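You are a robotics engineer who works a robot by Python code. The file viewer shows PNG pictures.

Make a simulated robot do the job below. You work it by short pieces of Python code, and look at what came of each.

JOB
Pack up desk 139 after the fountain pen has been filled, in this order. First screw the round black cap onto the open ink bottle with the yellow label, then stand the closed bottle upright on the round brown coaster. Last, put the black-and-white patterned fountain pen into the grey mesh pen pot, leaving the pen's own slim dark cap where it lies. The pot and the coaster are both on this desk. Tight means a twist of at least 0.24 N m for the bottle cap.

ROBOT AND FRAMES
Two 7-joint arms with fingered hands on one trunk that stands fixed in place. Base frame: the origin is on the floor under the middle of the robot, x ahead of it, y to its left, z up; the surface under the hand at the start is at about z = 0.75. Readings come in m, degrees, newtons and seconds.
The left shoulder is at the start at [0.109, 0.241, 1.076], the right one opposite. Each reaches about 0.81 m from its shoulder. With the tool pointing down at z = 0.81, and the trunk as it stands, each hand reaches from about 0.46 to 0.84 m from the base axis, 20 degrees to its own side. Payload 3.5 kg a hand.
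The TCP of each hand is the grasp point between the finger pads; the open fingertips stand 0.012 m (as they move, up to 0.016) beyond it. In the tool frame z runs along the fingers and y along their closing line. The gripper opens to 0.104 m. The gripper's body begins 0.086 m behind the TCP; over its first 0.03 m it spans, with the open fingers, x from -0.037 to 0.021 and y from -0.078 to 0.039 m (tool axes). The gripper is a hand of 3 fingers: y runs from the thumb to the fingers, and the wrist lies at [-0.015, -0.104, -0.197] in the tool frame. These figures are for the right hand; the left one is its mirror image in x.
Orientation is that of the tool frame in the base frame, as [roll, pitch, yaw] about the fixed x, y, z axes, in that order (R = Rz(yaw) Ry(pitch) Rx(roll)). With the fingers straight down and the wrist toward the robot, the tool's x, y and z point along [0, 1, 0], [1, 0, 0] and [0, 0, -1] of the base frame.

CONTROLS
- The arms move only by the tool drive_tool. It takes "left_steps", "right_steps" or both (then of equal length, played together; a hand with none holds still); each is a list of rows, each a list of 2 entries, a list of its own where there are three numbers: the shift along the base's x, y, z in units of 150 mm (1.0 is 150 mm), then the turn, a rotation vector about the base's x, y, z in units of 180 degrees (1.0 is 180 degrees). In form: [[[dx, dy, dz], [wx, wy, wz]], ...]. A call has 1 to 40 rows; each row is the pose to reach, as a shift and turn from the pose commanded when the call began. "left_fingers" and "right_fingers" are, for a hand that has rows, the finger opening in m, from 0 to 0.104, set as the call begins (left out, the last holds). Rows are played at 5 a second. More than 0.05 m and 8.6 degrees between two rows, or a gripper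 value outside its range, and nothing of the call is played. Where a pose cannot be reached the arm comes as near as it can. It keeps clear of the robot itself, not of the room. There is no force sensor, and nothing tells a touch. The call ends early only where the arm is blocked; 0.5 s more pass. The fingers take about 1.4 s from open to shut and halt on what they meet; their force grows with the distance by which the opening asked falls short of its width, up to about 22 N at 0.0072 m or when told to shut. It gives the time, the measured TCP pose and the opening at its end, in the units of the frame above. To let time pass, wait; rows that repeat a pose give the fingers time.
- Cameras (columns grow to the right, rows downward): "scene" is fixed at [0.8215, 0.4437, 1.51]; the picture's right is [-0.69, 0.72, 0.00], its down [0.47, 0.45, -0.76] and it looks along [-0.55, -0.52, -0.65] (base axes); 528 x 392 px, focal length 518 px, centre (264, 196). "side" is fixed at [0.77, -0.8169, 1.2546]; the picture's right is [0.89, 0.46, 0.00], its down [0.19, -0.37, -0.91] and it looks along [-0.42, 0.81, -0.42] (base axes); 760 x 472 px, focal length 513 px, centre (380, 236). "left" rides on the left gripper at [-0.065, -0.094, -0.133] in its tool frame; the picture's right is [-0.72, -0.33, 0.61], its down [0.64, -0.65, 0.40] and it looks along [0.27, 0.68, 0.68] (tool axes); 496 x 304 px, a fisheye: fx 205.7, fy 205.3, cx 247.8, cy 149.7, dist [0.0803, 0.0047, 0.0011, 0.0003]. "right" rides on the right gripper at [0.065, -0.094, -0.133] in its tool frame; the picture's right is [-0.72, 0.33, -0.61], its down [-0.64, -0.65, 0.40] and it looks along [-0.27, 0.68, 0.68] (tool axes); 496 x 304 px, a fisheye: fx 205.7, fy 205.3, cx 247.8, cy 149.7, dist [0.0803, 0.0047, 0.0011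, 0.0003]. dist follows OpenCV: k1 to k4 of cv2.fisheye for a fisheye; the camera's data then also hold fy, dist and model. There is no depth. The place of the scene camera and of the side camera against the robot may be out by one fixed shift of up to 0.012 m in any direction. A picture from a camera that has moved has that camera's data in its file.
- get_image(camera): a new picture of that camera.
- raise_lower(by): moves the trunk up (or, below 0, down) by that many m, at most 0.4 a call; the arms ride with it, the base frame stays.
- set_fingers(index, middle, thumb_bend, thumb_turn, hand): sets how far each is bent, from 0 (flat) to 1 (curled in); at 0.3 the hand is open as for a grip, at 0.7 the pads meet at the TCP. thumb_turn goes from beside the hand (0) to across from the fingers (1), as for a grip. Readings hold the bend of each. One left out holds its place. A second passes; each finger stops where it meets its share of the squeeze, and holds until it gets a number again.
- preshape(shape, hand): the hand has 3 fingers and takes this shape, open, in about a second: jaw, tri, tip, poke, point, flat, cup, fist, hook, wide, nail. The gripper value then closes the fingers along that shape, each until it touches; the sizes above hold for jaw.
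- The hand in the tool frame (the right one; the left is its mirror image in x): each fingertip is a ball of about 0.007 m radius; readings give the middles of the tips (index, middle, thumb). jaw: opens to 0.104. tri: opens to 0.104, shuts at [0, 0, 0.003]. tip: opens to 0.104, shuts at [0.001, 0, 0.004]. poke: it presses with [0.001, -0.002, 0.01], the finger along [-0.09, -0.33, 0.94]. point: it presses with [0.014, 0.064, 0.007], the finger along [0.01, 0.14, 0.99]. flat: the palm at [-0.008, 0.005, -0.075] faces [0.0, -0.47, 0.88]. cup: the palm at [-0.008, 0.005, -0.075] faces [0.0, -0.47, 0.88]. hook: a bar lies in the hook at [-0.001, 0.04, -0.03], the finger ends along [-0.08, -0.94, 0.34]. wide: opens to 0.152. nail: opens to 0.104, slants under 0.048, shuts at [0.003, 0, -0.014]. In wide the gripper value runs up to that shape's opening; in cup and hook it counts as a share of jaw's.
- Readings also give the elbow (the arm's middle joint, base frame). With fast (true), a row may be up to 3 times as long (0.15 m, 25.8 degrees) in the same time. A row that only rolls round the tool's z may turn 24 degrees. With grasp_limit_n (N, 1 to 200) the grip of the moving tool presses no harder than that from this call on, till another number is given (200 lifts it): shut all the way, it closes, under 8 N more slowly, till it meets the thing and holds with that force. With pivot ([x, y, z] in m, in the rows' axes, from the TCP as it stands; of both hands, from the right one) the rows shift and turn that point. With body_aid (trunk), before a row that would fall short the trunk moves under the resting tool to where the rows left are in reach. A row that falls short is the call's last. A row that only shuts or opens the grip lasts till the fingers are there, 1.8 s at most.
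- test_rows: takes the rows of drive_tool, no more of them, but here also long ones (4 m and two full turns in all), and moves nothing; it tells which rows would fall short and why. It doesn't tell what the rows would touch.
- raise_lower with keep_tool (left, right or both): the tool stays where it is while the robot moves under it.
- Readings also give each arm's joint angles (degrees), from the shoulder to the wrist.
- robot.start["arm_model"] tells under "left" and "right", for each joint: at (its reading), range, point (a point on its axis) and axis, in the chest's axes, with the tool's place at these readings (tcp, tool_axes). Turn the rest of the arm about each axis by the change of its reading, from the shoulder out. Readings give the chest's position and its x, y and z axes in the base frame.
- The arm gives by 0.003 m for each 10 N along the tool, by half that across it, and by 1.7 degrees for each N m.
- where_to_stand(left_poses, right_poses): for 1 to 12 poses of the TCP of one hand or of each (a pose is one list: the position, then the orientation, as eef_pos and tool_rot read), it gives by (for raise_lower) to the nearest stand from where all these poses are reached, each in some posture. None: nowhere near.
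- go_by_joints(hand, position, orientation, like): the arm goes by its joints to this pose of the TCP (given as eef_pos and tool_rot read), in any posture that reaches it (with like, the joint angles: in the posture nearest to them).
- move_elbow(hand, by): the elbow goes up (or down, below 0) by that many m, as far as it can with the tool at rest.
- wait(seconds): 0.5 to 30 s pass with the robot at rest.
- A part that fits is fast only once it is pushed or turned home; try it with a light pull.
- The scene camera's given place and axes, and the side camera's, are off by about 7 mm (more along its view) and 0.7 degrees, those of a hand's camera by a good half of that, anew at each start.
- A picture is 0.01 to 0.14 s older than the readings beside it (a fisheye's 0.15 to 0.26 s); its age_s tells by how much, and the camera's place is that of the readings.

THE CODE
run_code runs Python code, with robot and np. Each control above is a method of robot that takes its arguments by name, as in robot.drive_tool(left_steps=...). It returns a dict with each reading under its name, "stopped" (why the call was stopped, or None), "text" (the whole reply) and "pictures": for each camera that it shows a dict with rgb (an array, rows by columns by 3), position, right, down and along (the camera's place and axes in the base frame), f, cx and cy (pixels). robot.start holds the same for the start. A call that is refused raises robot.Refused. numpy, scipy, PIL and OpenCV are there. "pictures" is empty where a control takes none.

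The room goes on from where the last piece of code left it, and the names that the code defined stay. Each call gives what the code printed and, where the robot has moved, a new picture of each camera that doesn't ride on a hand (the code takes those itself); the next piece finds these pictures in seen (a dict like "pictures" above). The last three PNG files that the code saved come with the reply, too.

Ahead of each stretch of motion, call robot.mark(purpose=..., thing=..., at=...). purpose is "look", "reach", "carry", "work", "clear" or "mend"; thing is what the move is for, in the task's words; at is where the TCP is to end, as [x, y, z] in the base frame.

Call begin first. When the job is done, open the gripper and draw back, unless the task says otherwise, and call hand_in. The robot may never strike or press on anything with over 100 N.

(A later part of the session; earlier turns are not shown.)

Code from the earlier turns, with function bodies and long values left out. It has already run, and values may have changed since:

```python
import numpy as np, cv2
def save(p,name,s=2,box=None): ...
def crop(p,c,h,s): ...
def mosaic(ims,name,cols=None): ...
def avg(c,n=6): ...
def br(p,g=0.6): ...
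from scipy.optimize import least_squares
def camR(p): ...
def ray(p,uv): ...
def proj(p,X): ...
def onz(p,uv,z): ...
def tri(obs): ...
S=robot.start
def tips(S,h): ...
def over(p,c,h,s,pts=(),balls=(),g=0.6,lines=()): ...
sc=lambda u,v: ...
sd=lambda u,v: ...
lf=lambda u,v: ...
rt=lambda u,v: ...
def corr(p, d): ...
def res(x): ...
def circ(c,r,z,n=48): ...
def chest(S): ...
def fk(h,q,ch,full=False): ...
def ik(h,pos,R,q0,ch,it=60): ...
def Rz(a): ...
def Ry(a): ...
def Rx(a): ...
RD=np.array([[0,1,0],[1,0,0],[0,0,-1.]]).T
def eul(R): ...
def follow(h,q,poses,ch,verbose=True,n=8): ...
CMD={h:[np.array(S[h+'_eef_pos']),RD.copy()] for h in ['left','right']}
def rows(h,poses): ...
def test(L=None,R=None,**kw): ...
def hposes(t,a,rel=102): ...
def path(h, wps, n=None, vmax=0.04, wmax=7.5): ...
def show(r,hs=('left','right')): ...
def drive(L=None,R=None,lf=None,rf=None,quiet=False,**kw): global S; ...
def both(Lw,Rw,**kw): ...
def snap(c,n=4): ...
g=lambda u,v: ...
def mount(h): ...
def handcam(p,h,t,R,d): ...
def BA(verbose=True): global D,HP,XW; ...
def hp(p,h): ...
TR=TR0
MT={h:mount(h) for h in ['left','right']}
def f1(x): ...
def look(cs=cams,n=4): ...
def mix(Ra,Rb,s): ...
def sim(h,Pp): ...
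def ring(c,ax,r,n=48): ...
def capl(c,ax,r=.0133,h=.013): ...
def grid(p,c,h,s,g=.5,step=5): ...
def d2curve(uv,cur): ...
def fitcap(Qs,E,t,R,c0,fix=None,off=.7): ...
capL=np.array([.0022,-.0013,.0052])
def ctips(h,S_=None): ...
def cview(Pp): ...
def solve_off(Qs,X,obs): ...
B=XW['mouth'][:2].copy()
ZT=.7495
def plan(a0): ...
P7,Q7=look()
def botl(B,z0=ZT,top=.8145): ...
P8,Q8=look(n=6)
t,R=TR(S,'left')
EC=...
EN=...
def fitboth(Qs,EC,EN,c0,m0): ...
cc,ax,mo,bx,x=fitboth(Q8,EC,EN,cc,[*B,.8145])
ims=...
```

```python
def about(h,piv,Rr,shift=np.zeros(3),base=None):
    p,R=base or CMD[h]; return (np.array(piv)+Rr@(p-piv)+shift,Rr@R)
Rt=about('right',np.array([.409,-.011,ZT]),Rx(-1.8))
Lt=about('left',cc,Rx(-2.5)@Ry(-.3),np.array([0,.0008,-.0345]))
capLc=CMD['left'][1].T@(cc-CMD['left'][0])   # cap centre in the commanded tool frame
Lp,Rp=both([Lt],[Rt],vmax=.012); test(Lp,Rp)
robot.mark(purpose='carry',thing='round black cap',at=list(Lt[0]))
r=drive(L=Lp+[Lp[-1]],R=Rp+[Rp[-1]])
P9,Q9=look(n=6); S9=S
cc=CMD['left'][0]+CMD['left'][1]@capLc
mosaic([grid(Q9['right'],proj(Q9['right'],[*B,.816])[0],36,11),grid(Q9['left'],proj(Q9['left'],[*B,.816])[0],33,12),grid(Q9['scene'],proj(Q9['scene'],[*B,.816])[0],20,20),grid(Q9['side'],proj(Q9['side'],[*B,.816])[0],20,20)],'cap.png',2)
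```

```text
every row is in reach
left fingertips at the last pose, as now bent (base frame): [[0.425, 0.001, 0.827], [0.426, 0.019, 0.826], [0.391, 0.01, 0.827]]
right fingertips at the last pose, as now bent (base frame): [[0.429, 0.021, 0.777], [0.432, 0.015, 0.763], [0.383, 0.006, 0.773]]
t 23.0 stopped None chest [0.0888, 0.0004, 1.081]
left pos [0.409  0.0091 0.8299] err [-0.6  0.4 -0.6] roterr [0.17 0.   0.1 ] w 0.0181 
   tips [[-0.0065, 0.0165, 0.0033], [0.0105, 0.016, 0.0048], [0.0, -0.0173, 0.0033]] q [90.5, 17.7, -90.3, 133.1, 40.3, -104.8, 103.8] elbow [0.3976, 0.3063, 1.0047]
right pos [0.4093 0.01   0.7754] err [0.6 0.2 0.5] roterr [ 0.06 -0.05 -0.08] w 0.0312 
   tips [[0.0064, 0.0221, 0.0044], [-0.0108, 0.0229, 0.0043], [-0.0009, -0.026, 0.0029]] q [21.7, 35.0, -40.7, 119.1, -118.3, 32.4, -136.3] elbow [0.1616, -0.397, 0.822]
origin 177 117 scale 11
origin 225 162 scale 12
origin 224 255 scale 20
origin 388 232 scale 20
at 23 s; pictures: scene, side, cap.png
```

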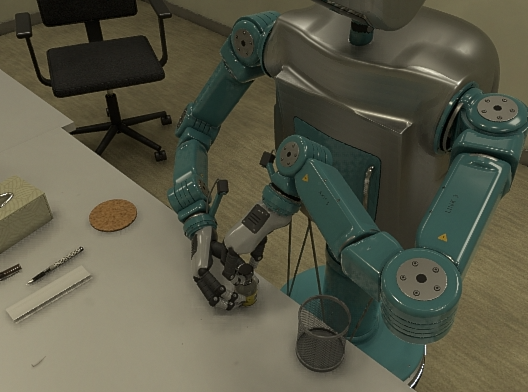

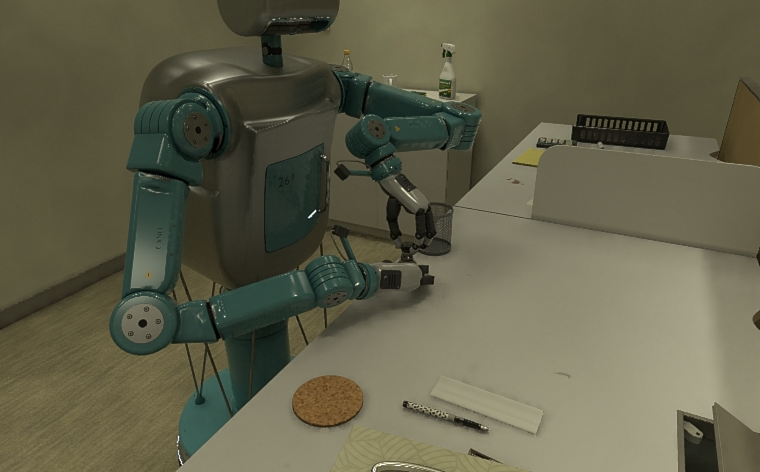

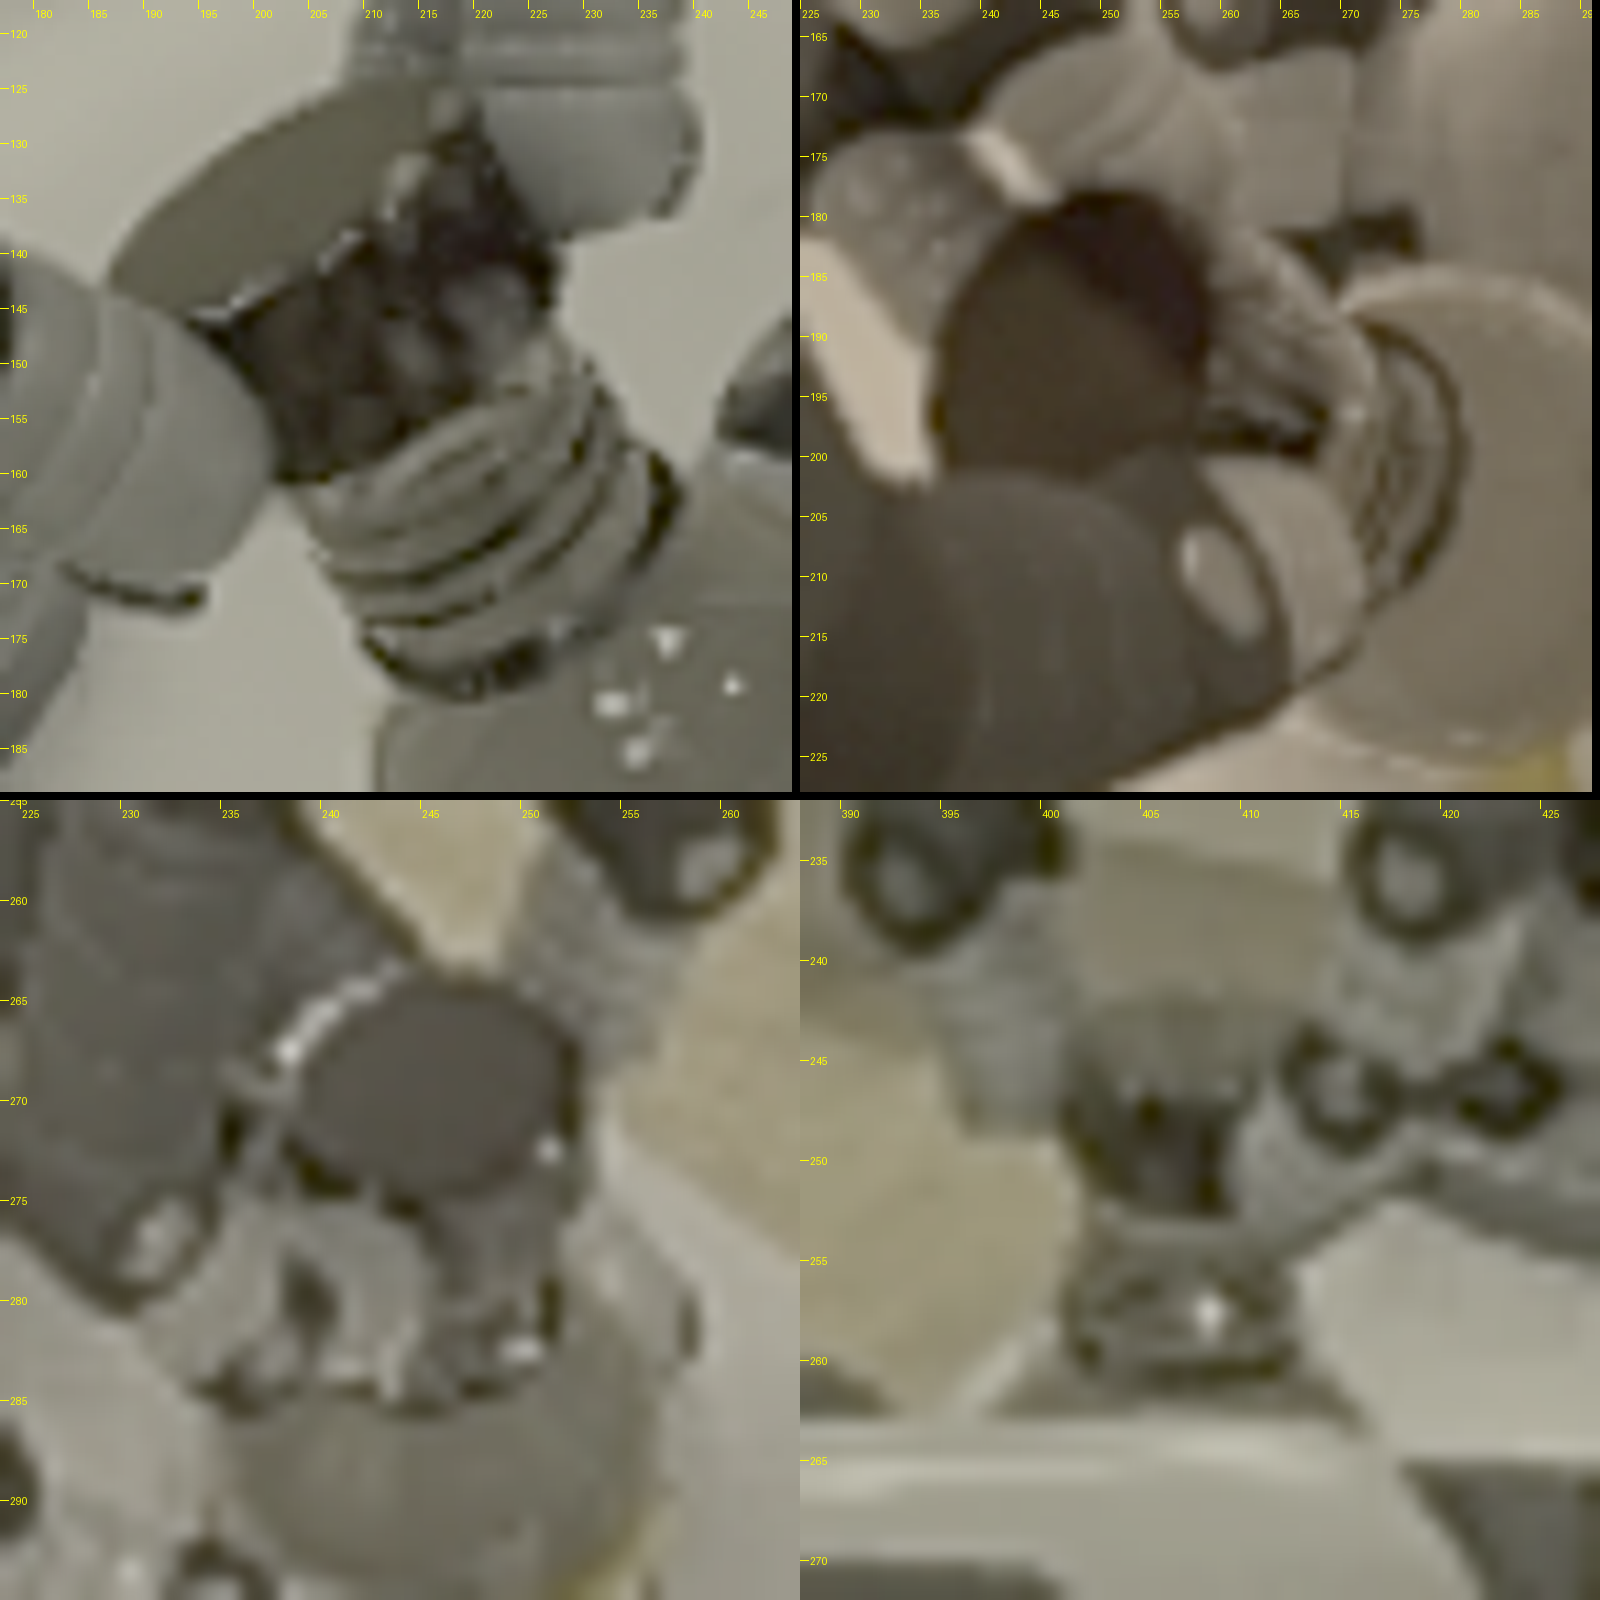

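```python
EC={'right':{(-1,-.0004):[(186.6,142),(189,137),(195,131.8),(202,127.3),(208,124.8)],(-1,-.0006):[(194,145.7),(200,144),(207,140),(213,134.5)],(1,0):[(202.5,161.3),(207,161),(212,158.8),(218,154.5),(223,150.5),(227,146),(228.5,141)]},
'left':{(-1,-.0002):[(235.4,199),(235.4,193),(237.2,186.5),(241,181),(246,178.2),(251,177.6)],(-1,-.0007):[(258,183),(259.3,188),(259,193),(257.8,198)],(1,0):[(264,182.5),(267.5,187),(269.3,193),(268.7,199)]},
'scene':{(-1,-.0007):[(238.7,270),(240.5,266.3),(244,264.2),(248,264),(251,265.5),(252.3,269),(250.5,273),(246,274.8),(241,273.5)]},
'side':{(-1,-.0002):[(401.3,245),(403.5,242.6),(408,241.8),(412,242.3)],(1,0):[(401.5,250.3),(403.5,252.3),(408,253.2)]}}
EN={'right':{0:[(202.5,163),(204,165)],1:[(209.3,175.5),(212,179),(217,180.8),(224,179.3),(231,175),(237,167.5),(239.2,162.3),(237.5,158.3)]},
'left':{1:[(273,188.3),(277.5,191),(280,195.5),(280.8,200),(279.7,206),(277,210.5),(274,212.8)]},
'side':{1:[(401.2,258.5),(403,261),(407,261.6),(411,261),(413,259)]},
'scene':{1:[(244.5,285.9),(249,284.7),(252,281)]}}
def fitboth2(Qs,EC,EN,c0,m0,sig=.4):
    ks=list(EC)
    def un(x):
        a=np.array([x[3],x[4],-1]); b=np.array([x[10],x[11],1]); return x[:3],a/np.linalg.norm(a),x[7:10],b/np.linalg.norm(b)
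    def res(x):
        c,a,m,b=un(x); r=list(x[10:12]/np.radians(1.5))+list((x[[5,6,12,13,14]]-[.0129,.0134,.0107,.0125,.0136])/.0002)
        for i,k in enumerate(ks):
            y=x[15+6*i:21+6*i]
            q=corr(Qs[k],y); r+=list(y[:3]/.0012)+list(y[3:]/np.radians(.2 if k in MT else .05))
            for (s,dr),pts in EC[k].items():
                cur=proj(q,ring(c+a*s*x[6]/2,a,x[5]+dr,90)); r+=[d2curve(np.array(p),cur)/sig for p in pts]
            for j,pts in EN.get(k,{}).items():
                cur=proj(q,ring(m-b*x[14]*j,b,x[12+j],90)); r+=[d2curve(np.array(p),cur)/sig for p in pts]
        return np.array(r)
    x0=np.r_[c0,0,0,.0129,.0134,m0,0,0,.0107,.0125,.0136,np.zeros(6*len(ks))]
    s=least_squares(res,x0,x_scale=.001); x=s.x; sd=np.sqrt(np.diag(np.linalg.inv(s.jac.T@s.jac)))
    c,a,m,b=un(x)
    print('cap',c,'axis up tilt deg',-np.degrees(x[3:5]),'+-',np.degrees(sd[3:5]),'r,h',x[5:7]); print('mouth',m,'tilt',np.degrees(x[10:12]),'+-',np.degrees(sd[10:12]),x[12:15],'rms',np.sqrt(np.mean(s.fun**2)))
    print('cap-mouth',c-m)
    return c,a,m,b,x
print(cc)
cc2,ax,mo,bx,x=fitboth2(Q9,EC,EN,cc,[.4095,.009,.8155])
```

```text
[0.4094 0.0092 0.8257]
cap [0.4076 0.0096 0.8269] axis up tilt deg [-0.4782  0.5577] +- [0.7175 0.5953] r,h [0.013  0.0134]
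mouth [0.4062 0.0082 0.8158] tilt [-1.1381 -0.2357] +- [0.9688 1.1188] [0.0107 0.0125 0.0136] rms 0.6249644131833314
cap-mouth [0.0015 0.0015 0.0111]
at 23 s; pictures: none, as the robot has not moved
```

```python
p0,R0=CMD['left']
Lp=[(p0+np.array([-.0013,-.0013,dz]),R0) for dz in (-.0015,-.004,-.007,-.0095,-.0115,-.0125,-.0125)]
robot.mark(purpose='carry',thing='round black cap',at=list(Lp[-1][0]))
r=drive(L=Lp); show(S,['right'])
P10,Q10=look(n=6); S10=S
def view4(Qs,name='cap.png'):
    mosaic([grid(Qs['right'],(220,162),36,11),grid(Qs['left'],(258,195),33,12),grid(Qs['scene'],(244,277),20,20),grid(Qs['side'],(408,252),20,20)],name,2)
view4(Q10)
```

```text
t 24.6 stopped None chest [0.0887, 0.0003, 1.081]
left pos [0.4064 0.0079 0.8184] err [-1.9  0.5  0.4] roterr [-0.15 -0.17  0.01] w 0.0184 
   tips [[-0.0065, 0.0165, 0.0033], [0.0105, 0.016, 0.0048], [0.0, -0.0173, 0.0033]] q [89.1, 17.6, -92.0, 132.8, 37.5, -104.1, 104.2] elbow [0.3941, 0.305, 0.9973]
t 24.6 stopped None chest [0.0887, 0.0003, 1.081]
right pos [0.4091 0.0104 0.7753] err [0.4 0.6 0.4] roterr [ 0.06 -0.05 -0.08] w 0.0312 
   tips [[0.0064, 0.0221, 0.0044], [-0.0108, 0.0229, 0.0043], [-0.0009, -0.026, 0.0029]] q [21.6, 34.9, -40.7, 119.0, -118.5, 32.4, -136.2] elbow [0.1616, -0.397, 0.822]
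origin 184 126 scale 11
origin 225 162 scale 12
origin 224 257 scale 20
origin 388 232 scale 20
at 25 s; pictures: scene, side, cap.png
```

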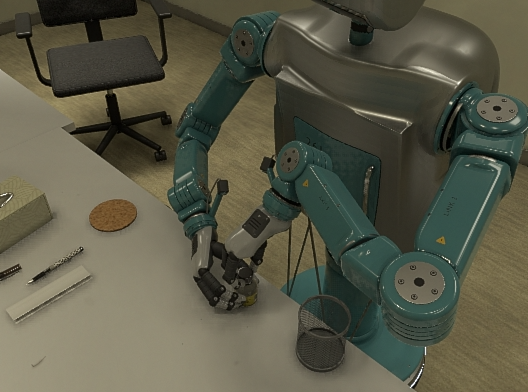

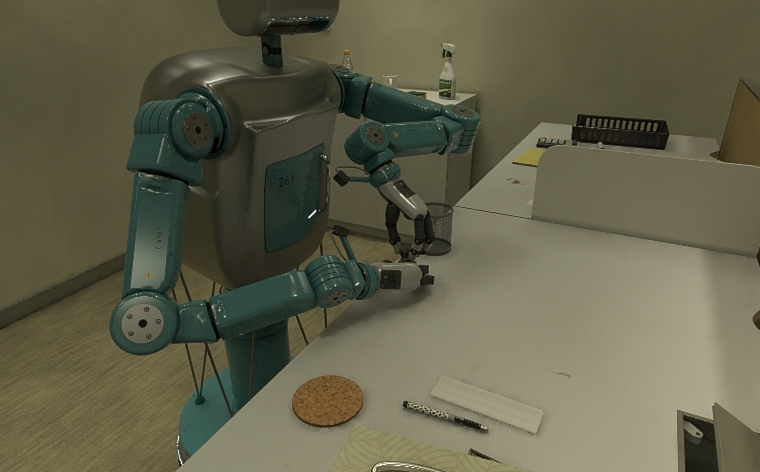

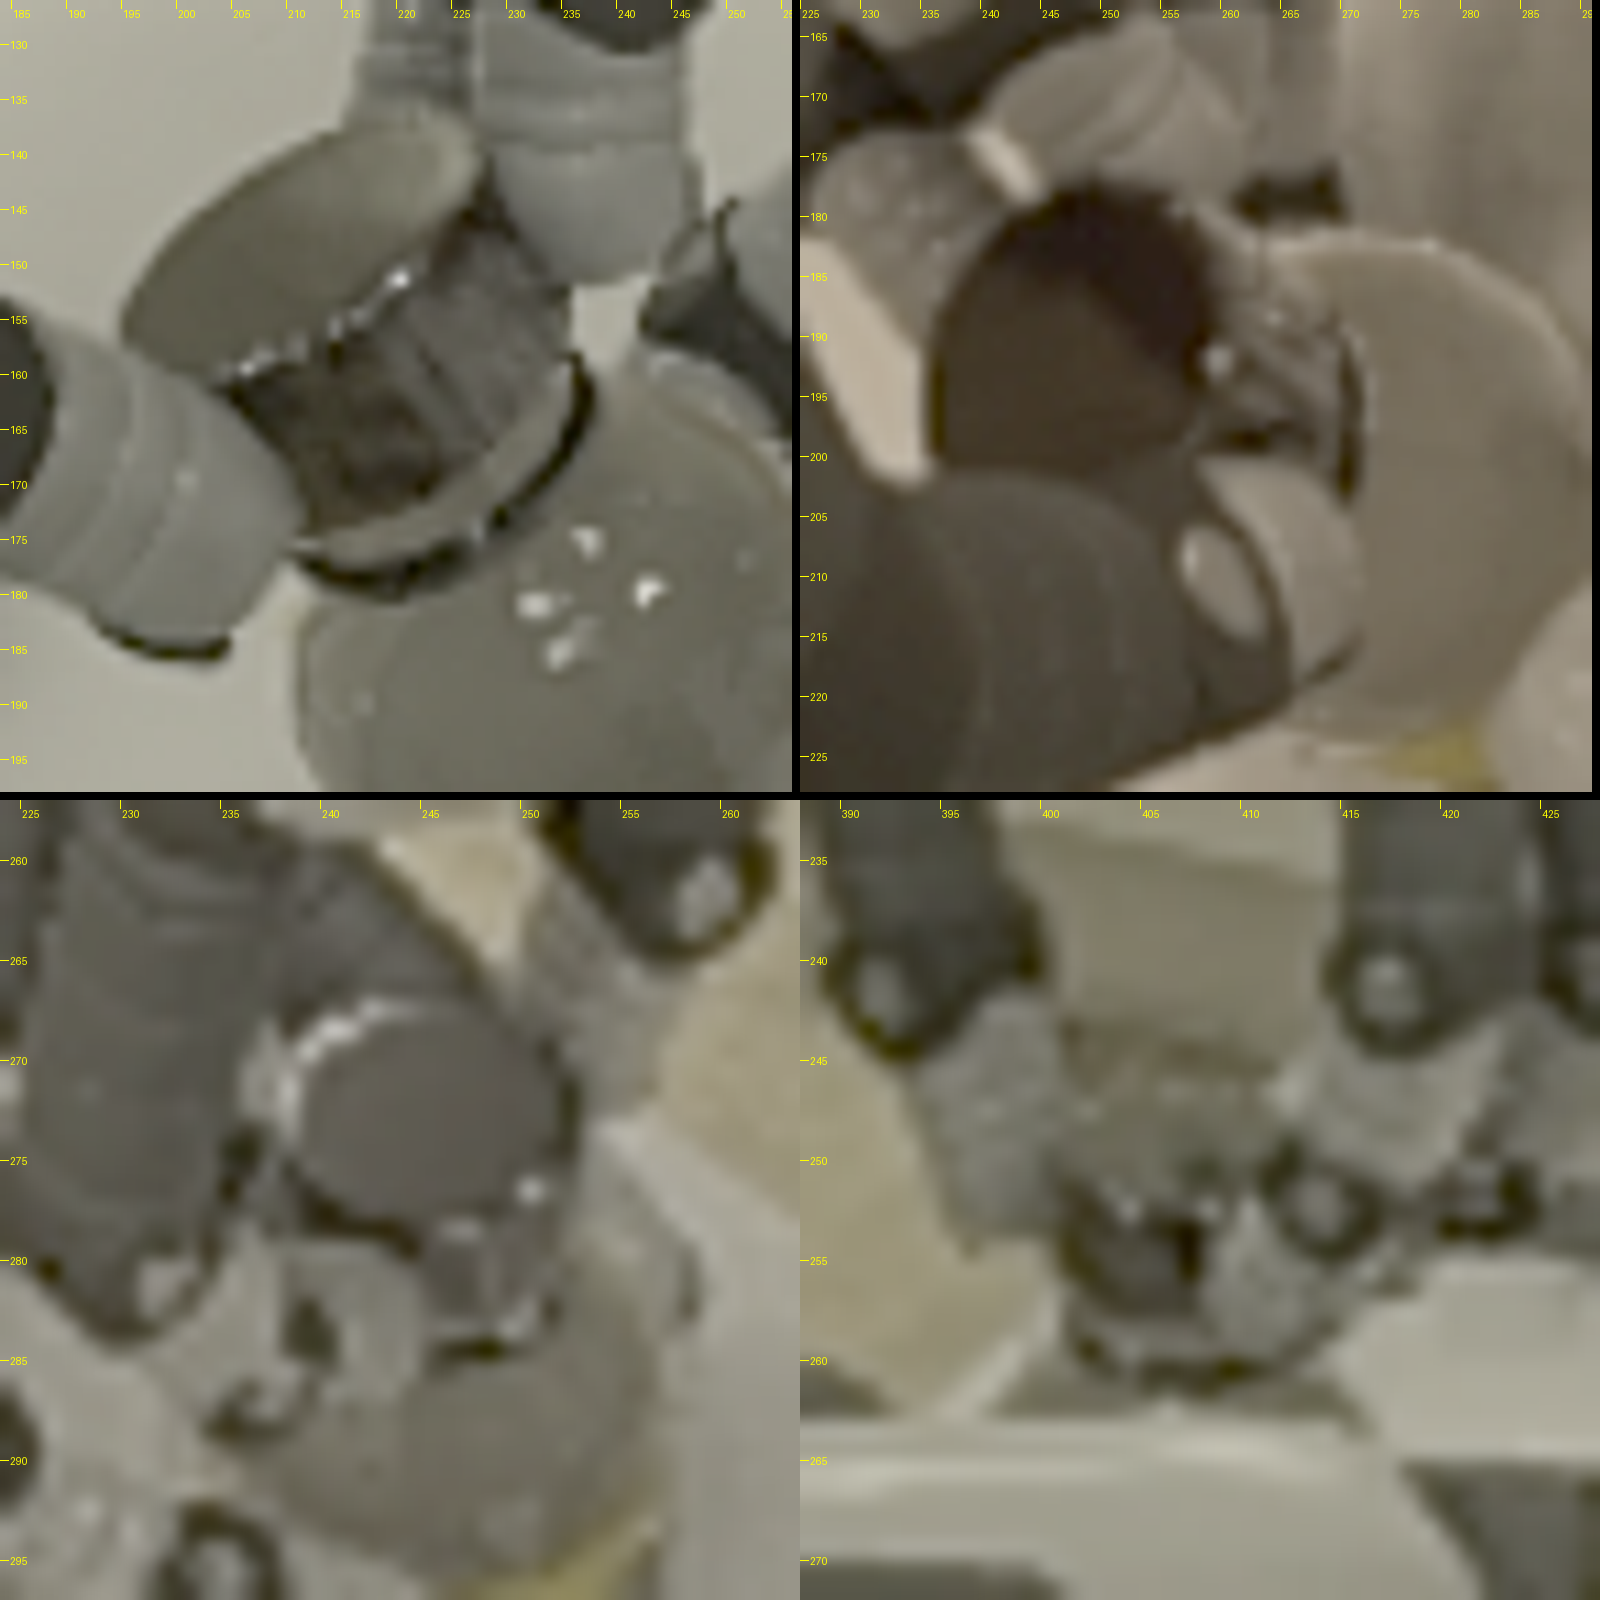

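```python
th,Rh=hp(P8['left'],'left'); print('cap in tool by the left camera',Rh.T@(np.array([.4094,.0084,.8602])-th))
capT=np.array([.0015,-.0004,.0035])
def stroke(deg,dz,step=8.2,dz0=0):
    p0,R0=CMD['left']; piv=p0+R0@capT
    N=int(np.ceil(abs(deg)/step))+1
    v=np.minimum(np.minimum(np.arange(1,N+1),np.arange(N,0,-1))/2,1); u=np.cumsum(v)/v.sum()
    return [about('left',piv,Rz(deg*s),np.array([0,0,dz*s+dz0*min(1,(i+1)/2)])) for i,s in enumerate(u)]
Lp=stroke(-175,-.0015,dz0=-.001); print(len(Lp),Lp[-1][0]); t_=test(L=Lp)
if 'every row is in reach' in t_['text']:
    robot.mark(purpose='work',thing='round black cap',at=list(Lp[-1][0]))
    r=drive(L=Lp+[Lp[-1]],lf=0.0,grasp_limit_n=200); show(S,['right'])
    P11,Q11=look(n=6); S11=S
    view4(Q11)
    mosaic([grid(Q10['right'],(230,185),60,6),grid(Q11['right'],(230,185),60,6),grid(Q10['scene'],(244,290),20,18),grid(Q11['scene'],(244,290),20,18)],'bottle.png',2)
```

```text
cap in tool by the left camera [ 0.0008 -0.0021  0.004 ]
23 [0.4077 0.0101 0.8155]
every row is in reach
left fingertips at the last pose, as now bent (base frame): [[0.391, 0.018, 0.812], [0.391, 0.0, 0.811], [0.425, 0.011, 0.812]]
t 29.6 stopped None chest [0.0888, 0.0003, 1.0812]
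left pos [0.4077 0.0107 0.818 ] err [0.  0.6 2.5] roterr [ 0.04 -0.02  0.  ] w 0.017 
   tips [[-0.0072, 0.0146, 0.0032], [0.0105, 0.016, 0.0048], [0.0, -0.0173, 0.0033]] q [97.8, 6.4, -93.3, 79.8, 119.8, -97.6, -104.5] elbow [0.4071, 0.2444, 1.0413]
t 29.6 stopped None chest [0.0888, 0.0003, 1.0812]
right pos [0.4093 0.0099 0.7752] err [0.6 0.1 0.3] roterr [ 0.06 -0.05 -0.08] w 0.0312 
   tips [[0.0059, 0.0214, 0.0037], [-0.0108, 0.0229, 0.0043], [-0.0009, -0.026, 0.0029]] q [21.6, 34.9, -40.7, 119.1, -118.5, 32.4, -136.2] elbow [0.1616, -0.397, 0.822]
origin 184 126 scale 11
origin 225 162 scale 12
origin 224 257 scale 20
origin 388 232 scale 20
origin 170 125 scale 6
origin 170 125 scale 6
origin 224 270 scale 18
origin 224 270 scale 18
at 30 s; pictures: scene, side, cap.png, bottle.png
```

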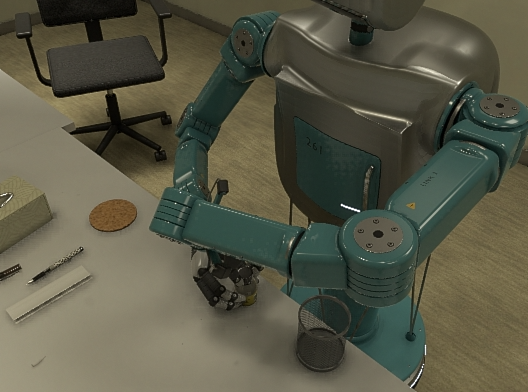

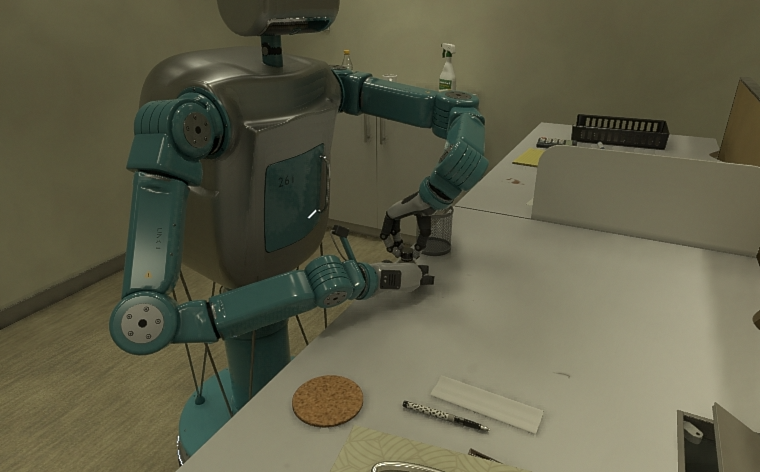

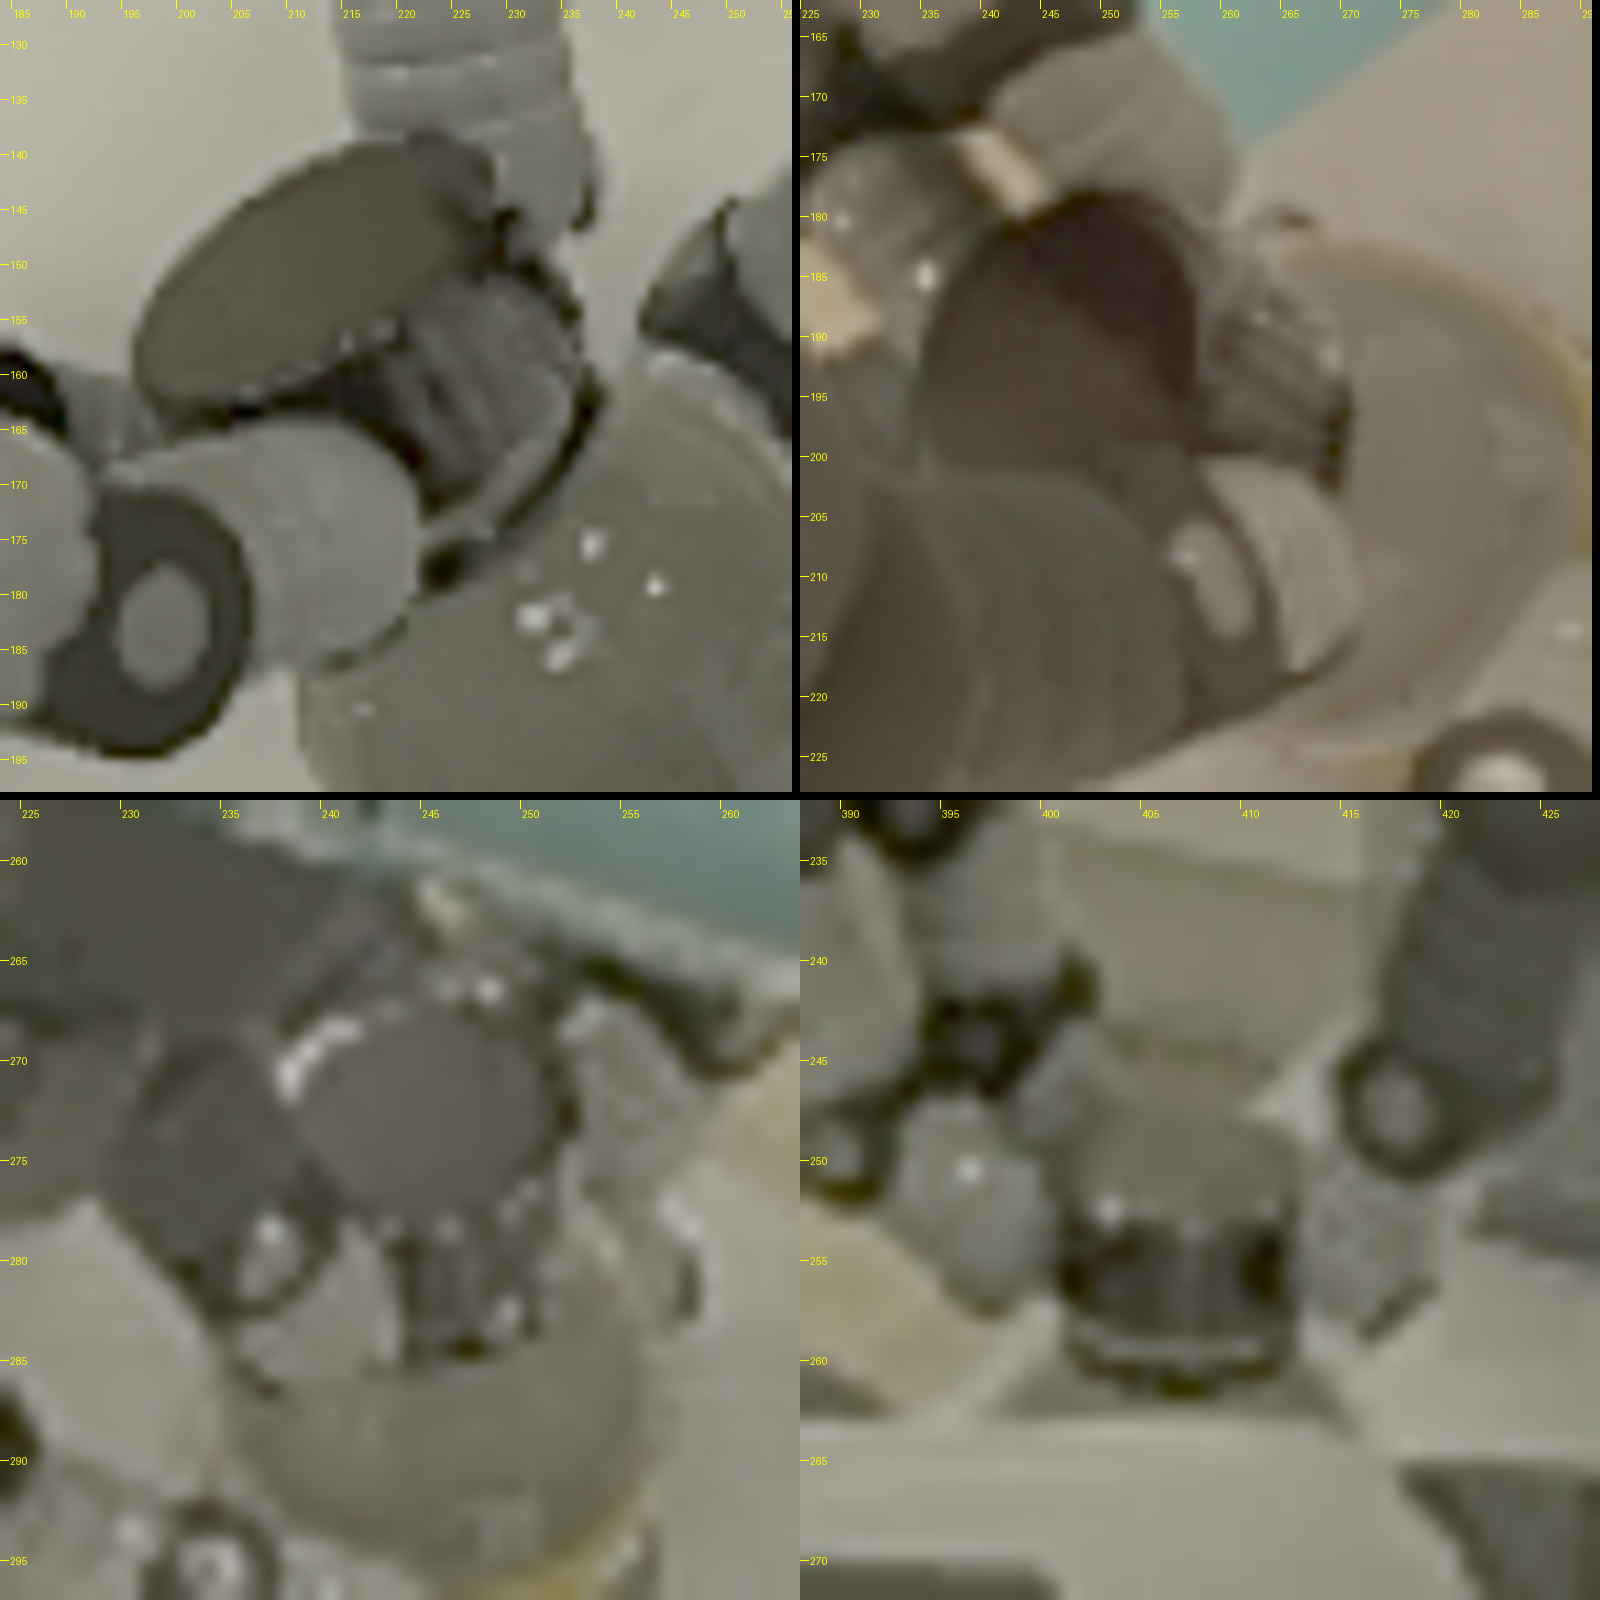

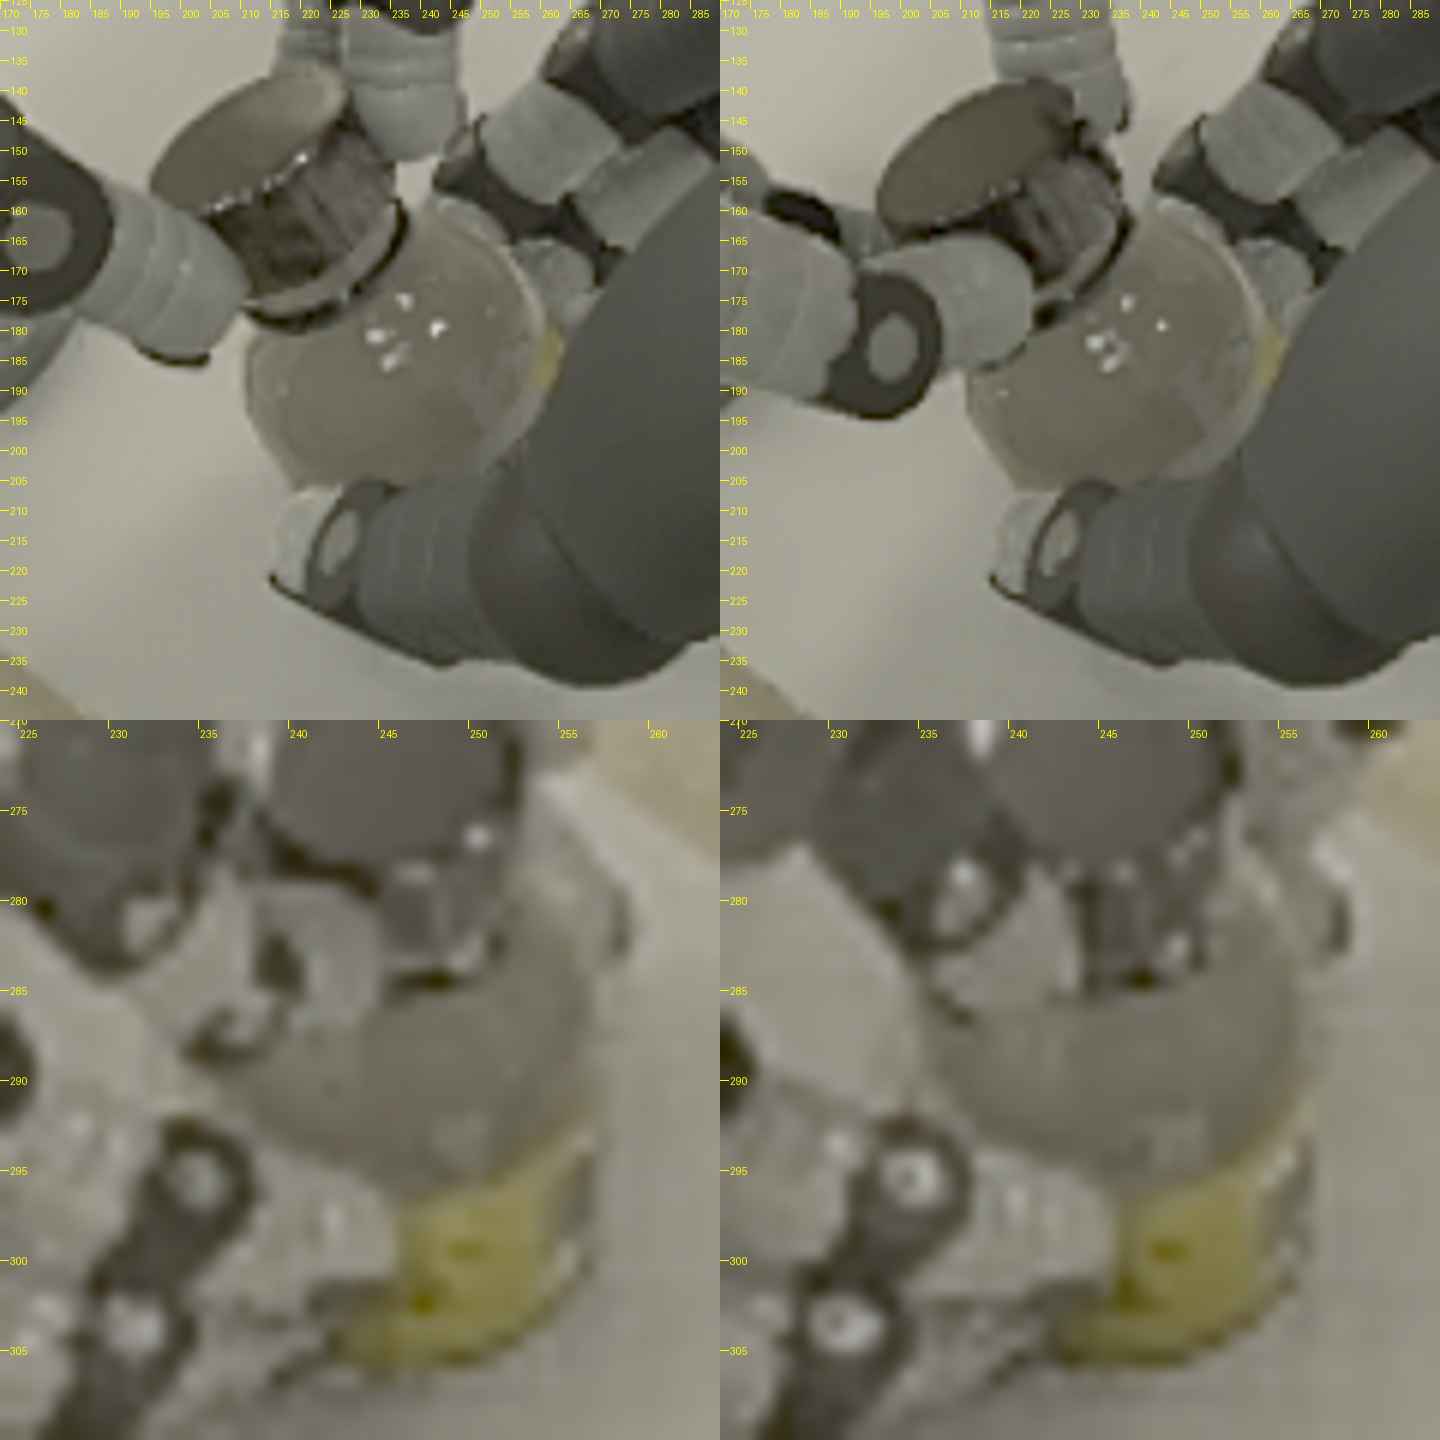

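```python
p0,R0=CMD['left']; PIV=p0+R0@capT; print(PIV)
def yawof(R): return np.degrees(np.arctan2(R[1,1],R[0,1]))
def back(a_to,z,a_from):
    p0,R0=CMD['left']; Rv=Rz(a_from)@RD; deg=a_to-a_from
    N=int(np.ceil(abs(deg)/8.2))+1
    v=np.minimum(np.minimum(np.arange(1,N+1),np.arange(N,0,-1))/2,1); u=np.cumsum(v)/v.sum(); out=[]
    piv0=p0+R0@capT; piv1=np.array([PIV[0],PIV[1],z])
    for s in u:
        R=Rz(deg*s)@mix(R0,Rv,min(s,1)); out.append((piv0+(piv1-piv0)*s-R@capT,R))
    return out
Lp=back(-5,PIV[2]+.0005,-180); t_=test(L=Lp)
if 'every row is in reach' in t_['text']:
    robot.mark(purpose='reach',thing='round black cap',at=list(Lp[-1][0]))
    r=drive(L=[tuple(CMD['left'])]+Lp,lf=.042); show(S,['right'])
    P12,Q12=look(n=6); S12=S
    view4(Q12)
```

```text
[0.408  0.0088 0.812 ]
every row is in reach
left fingertips at the last pose, as now bent (base frame): [[0.422, 0.0, 0.811], [0.425, 0.018, 0.811], [0.39, 0.01, 0.812]]
t 35.7 stopped None chest [0.0884, -0.0001, 1.0831]
left pos [0.4074 0.0086 0.817 ] err [-0.9  1.3  1. ] roterr [-0.21 -0.08 -0.2 ] w 0.0414 
   tips [[-0.0062, 0.0284, 0.0031], [0.0107, 0.0285, 0.0044], [0.0011, -0.0293, 0.0034]] q [92.1, 16.1, -94.8, 131.2, 40.2, -103.2, 105.6] elbow [0.4009, 0.2974, 1.0126]
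t 35.7 stopped None chest [0.0884, -0.0001, 1.0831]
right pos [0.4094 0.0103 0.7752] err [0.7 0.5 0.3] roterr [ 0.04  0.03 -0.09] w 0.0307 
   tips [[0.0074, 0.0208, 0.0038], [-0.012, 0.0229, 0.0043], [-0.0009, -0.026, 0.0029]] q [21.7, 34.9, -40.8, 118.7, -118.2, 32.2, -136.5] elbow [0.1635, -0.397, 0.8222]
origin 184 126 scale 11
origin 225 162 scale 12
origin 224 257 scale 20
origin 388 232 scale 20
at 36 s; pictures: scene, side, cap.png
```

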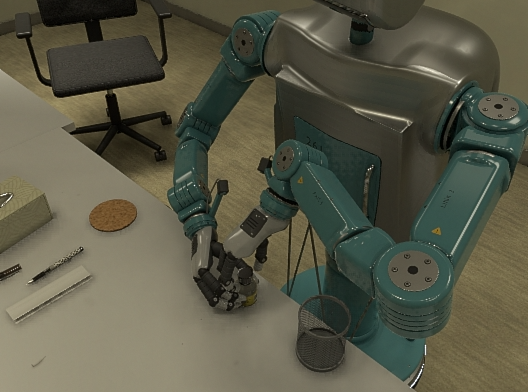

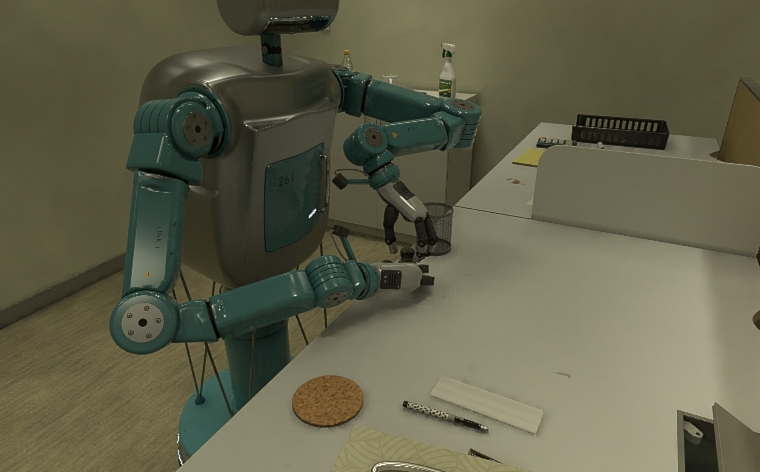

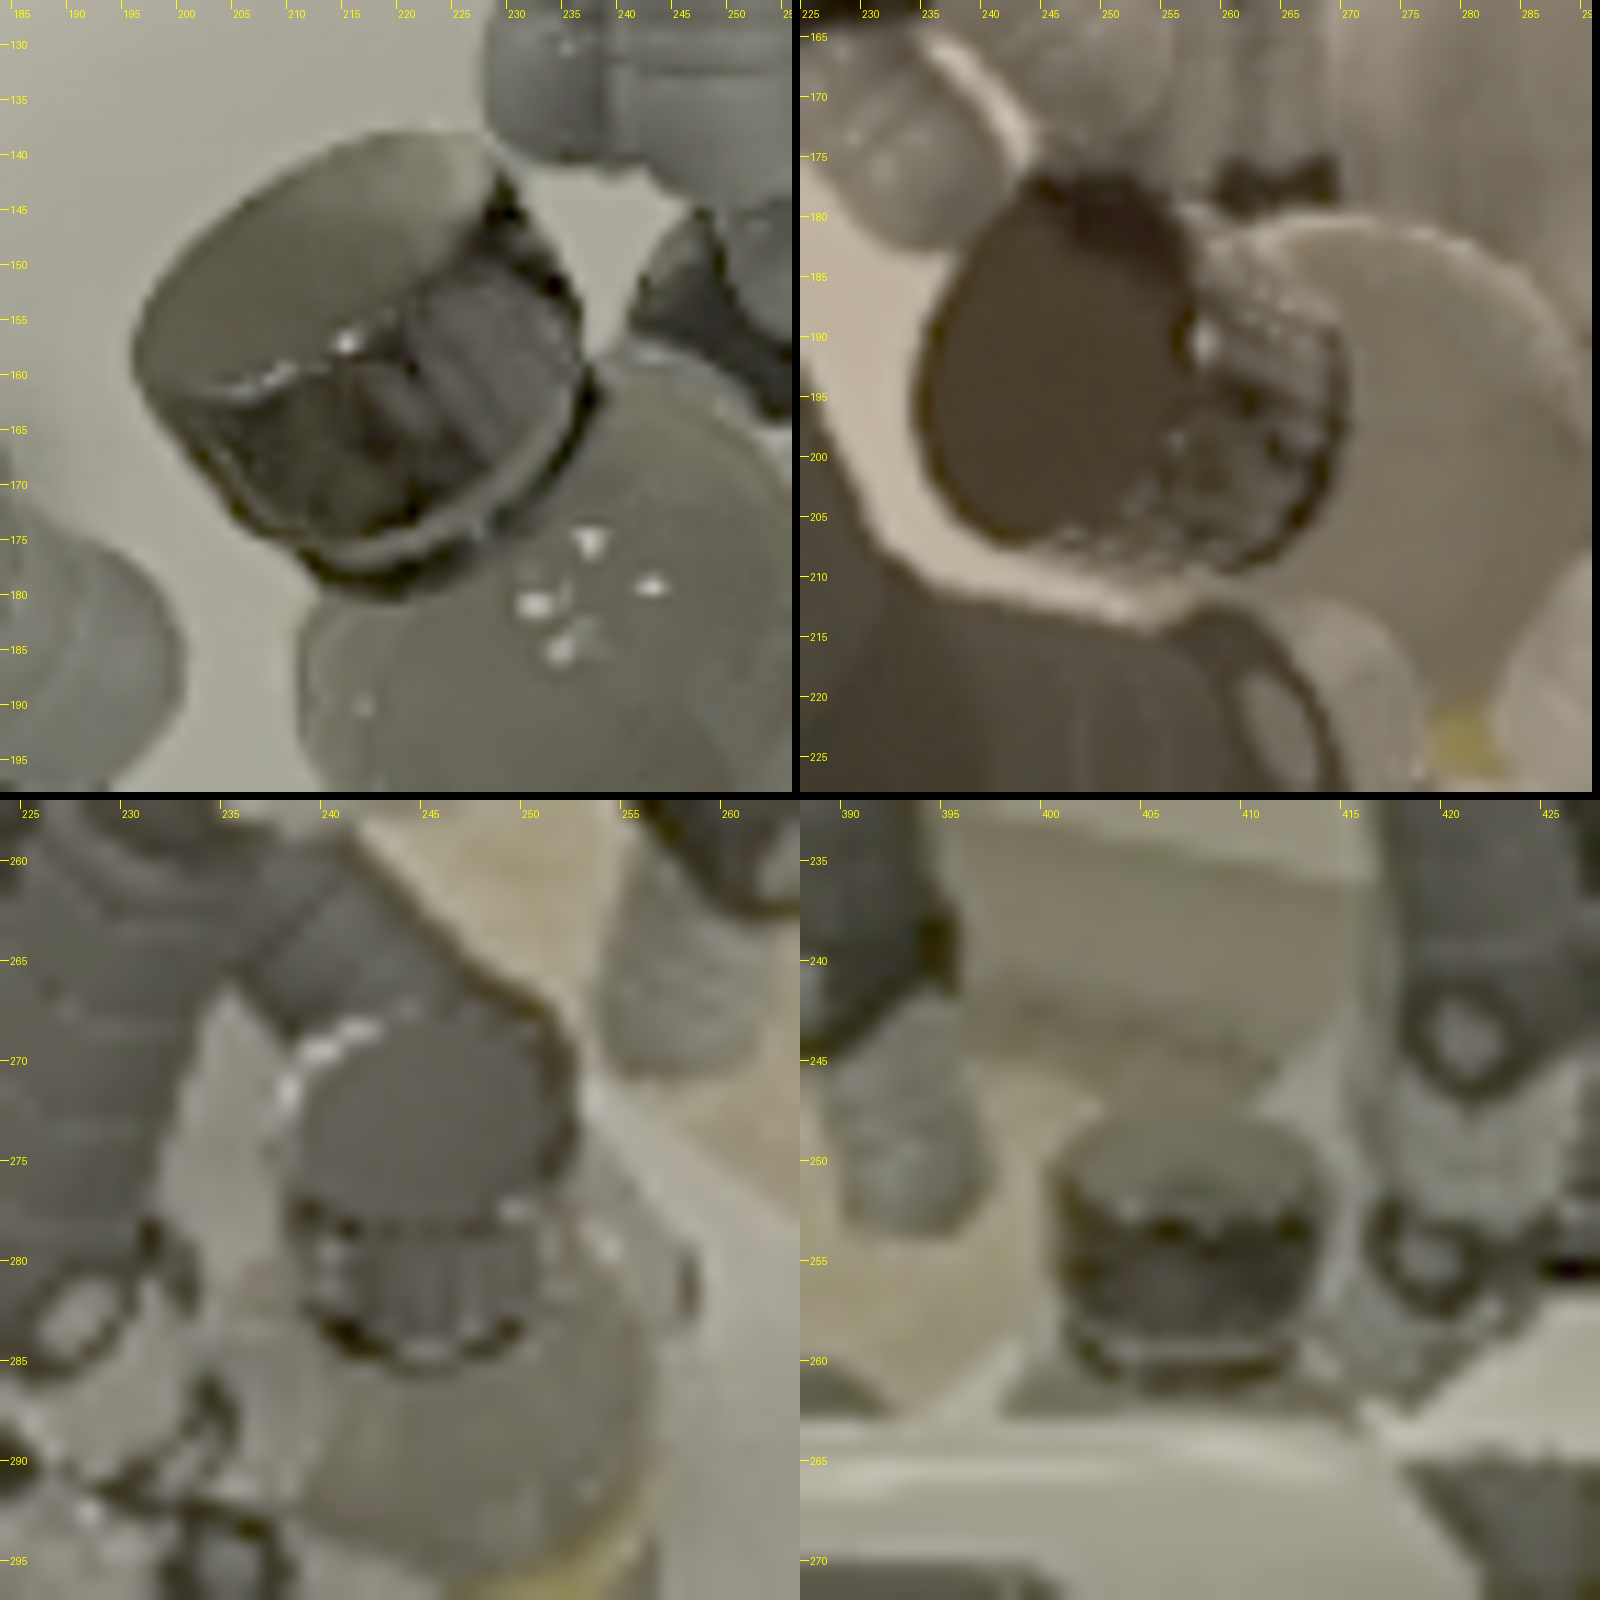

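```python
Lp=stroke(-100,-.0009)
robot.mark(purpose='work',thing='round black cap',at=list(Lp[-1][0]))
r=drive(L=[tuple(CMD['left'])]*2+Lp+[Lp[-1]],lf=0.0); show(S,['right'])
P13,Q13=look(n=6); S13=S
view4(Q13)
def cmp(Qa,Qb): mosaic([grid(Qa['right'],(230,185),60,6),grid(Qb['right'],(230,185),60,6),grid(Qa['scene'],(244,290),20,18),grid(Qb['scene'],(244,290),20,18)],'bottle.png',2)
cmp(Q12,Q13)
```

```text
t 40.1 stopped None chest [0.0885, -0.0001, 1.0827]
left pos [0.4062 0.0079 0.8149] err [-0.3 -0.9 -0.2] roterr [-0.22 -0.04 -0.2 ] w 0.0173 
   tips [[-0.0059, 0.0155, 0.004], [0.0108, 0.0146, 0.0032], [0.0, -0.0183, 0.0035]] q [103.5, 31.2, -101.7, 112.4, 104.1, -45.8, -32.8] elbow [0.3845, 0.3747, 1.0674]
t 40.1 stopped None chest [0.0885, -0.0001, 1.0827]
right pos [0.4094 0.0102 0.7751] err [0.7 0.4 0.2] roterr [ 0.04  0.03 -0.09] w 0.0308 
   tips [[0.0074, 0.0208, 0.0038], [-0.0106, 0.0235, 0.0037], [-0.0009, -0.026, 0.0029]] q [21.6, 34.9, -40.8, 118.8, -118.3, 32.3, -136.4] elbow [0.1635, -0.397, 0.8222]
origin 184 126 scale 11
origin 225 162 scale 12
origin 224 257 scale 20
origin 388 232 scale 20
origin 170 125 scale 6
origin 170 125 scale 6
origin 224 270 scale 18
origin 224 270 scale 18
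at 40 s; pictures: scene, side, cap.png, bottle.png
```

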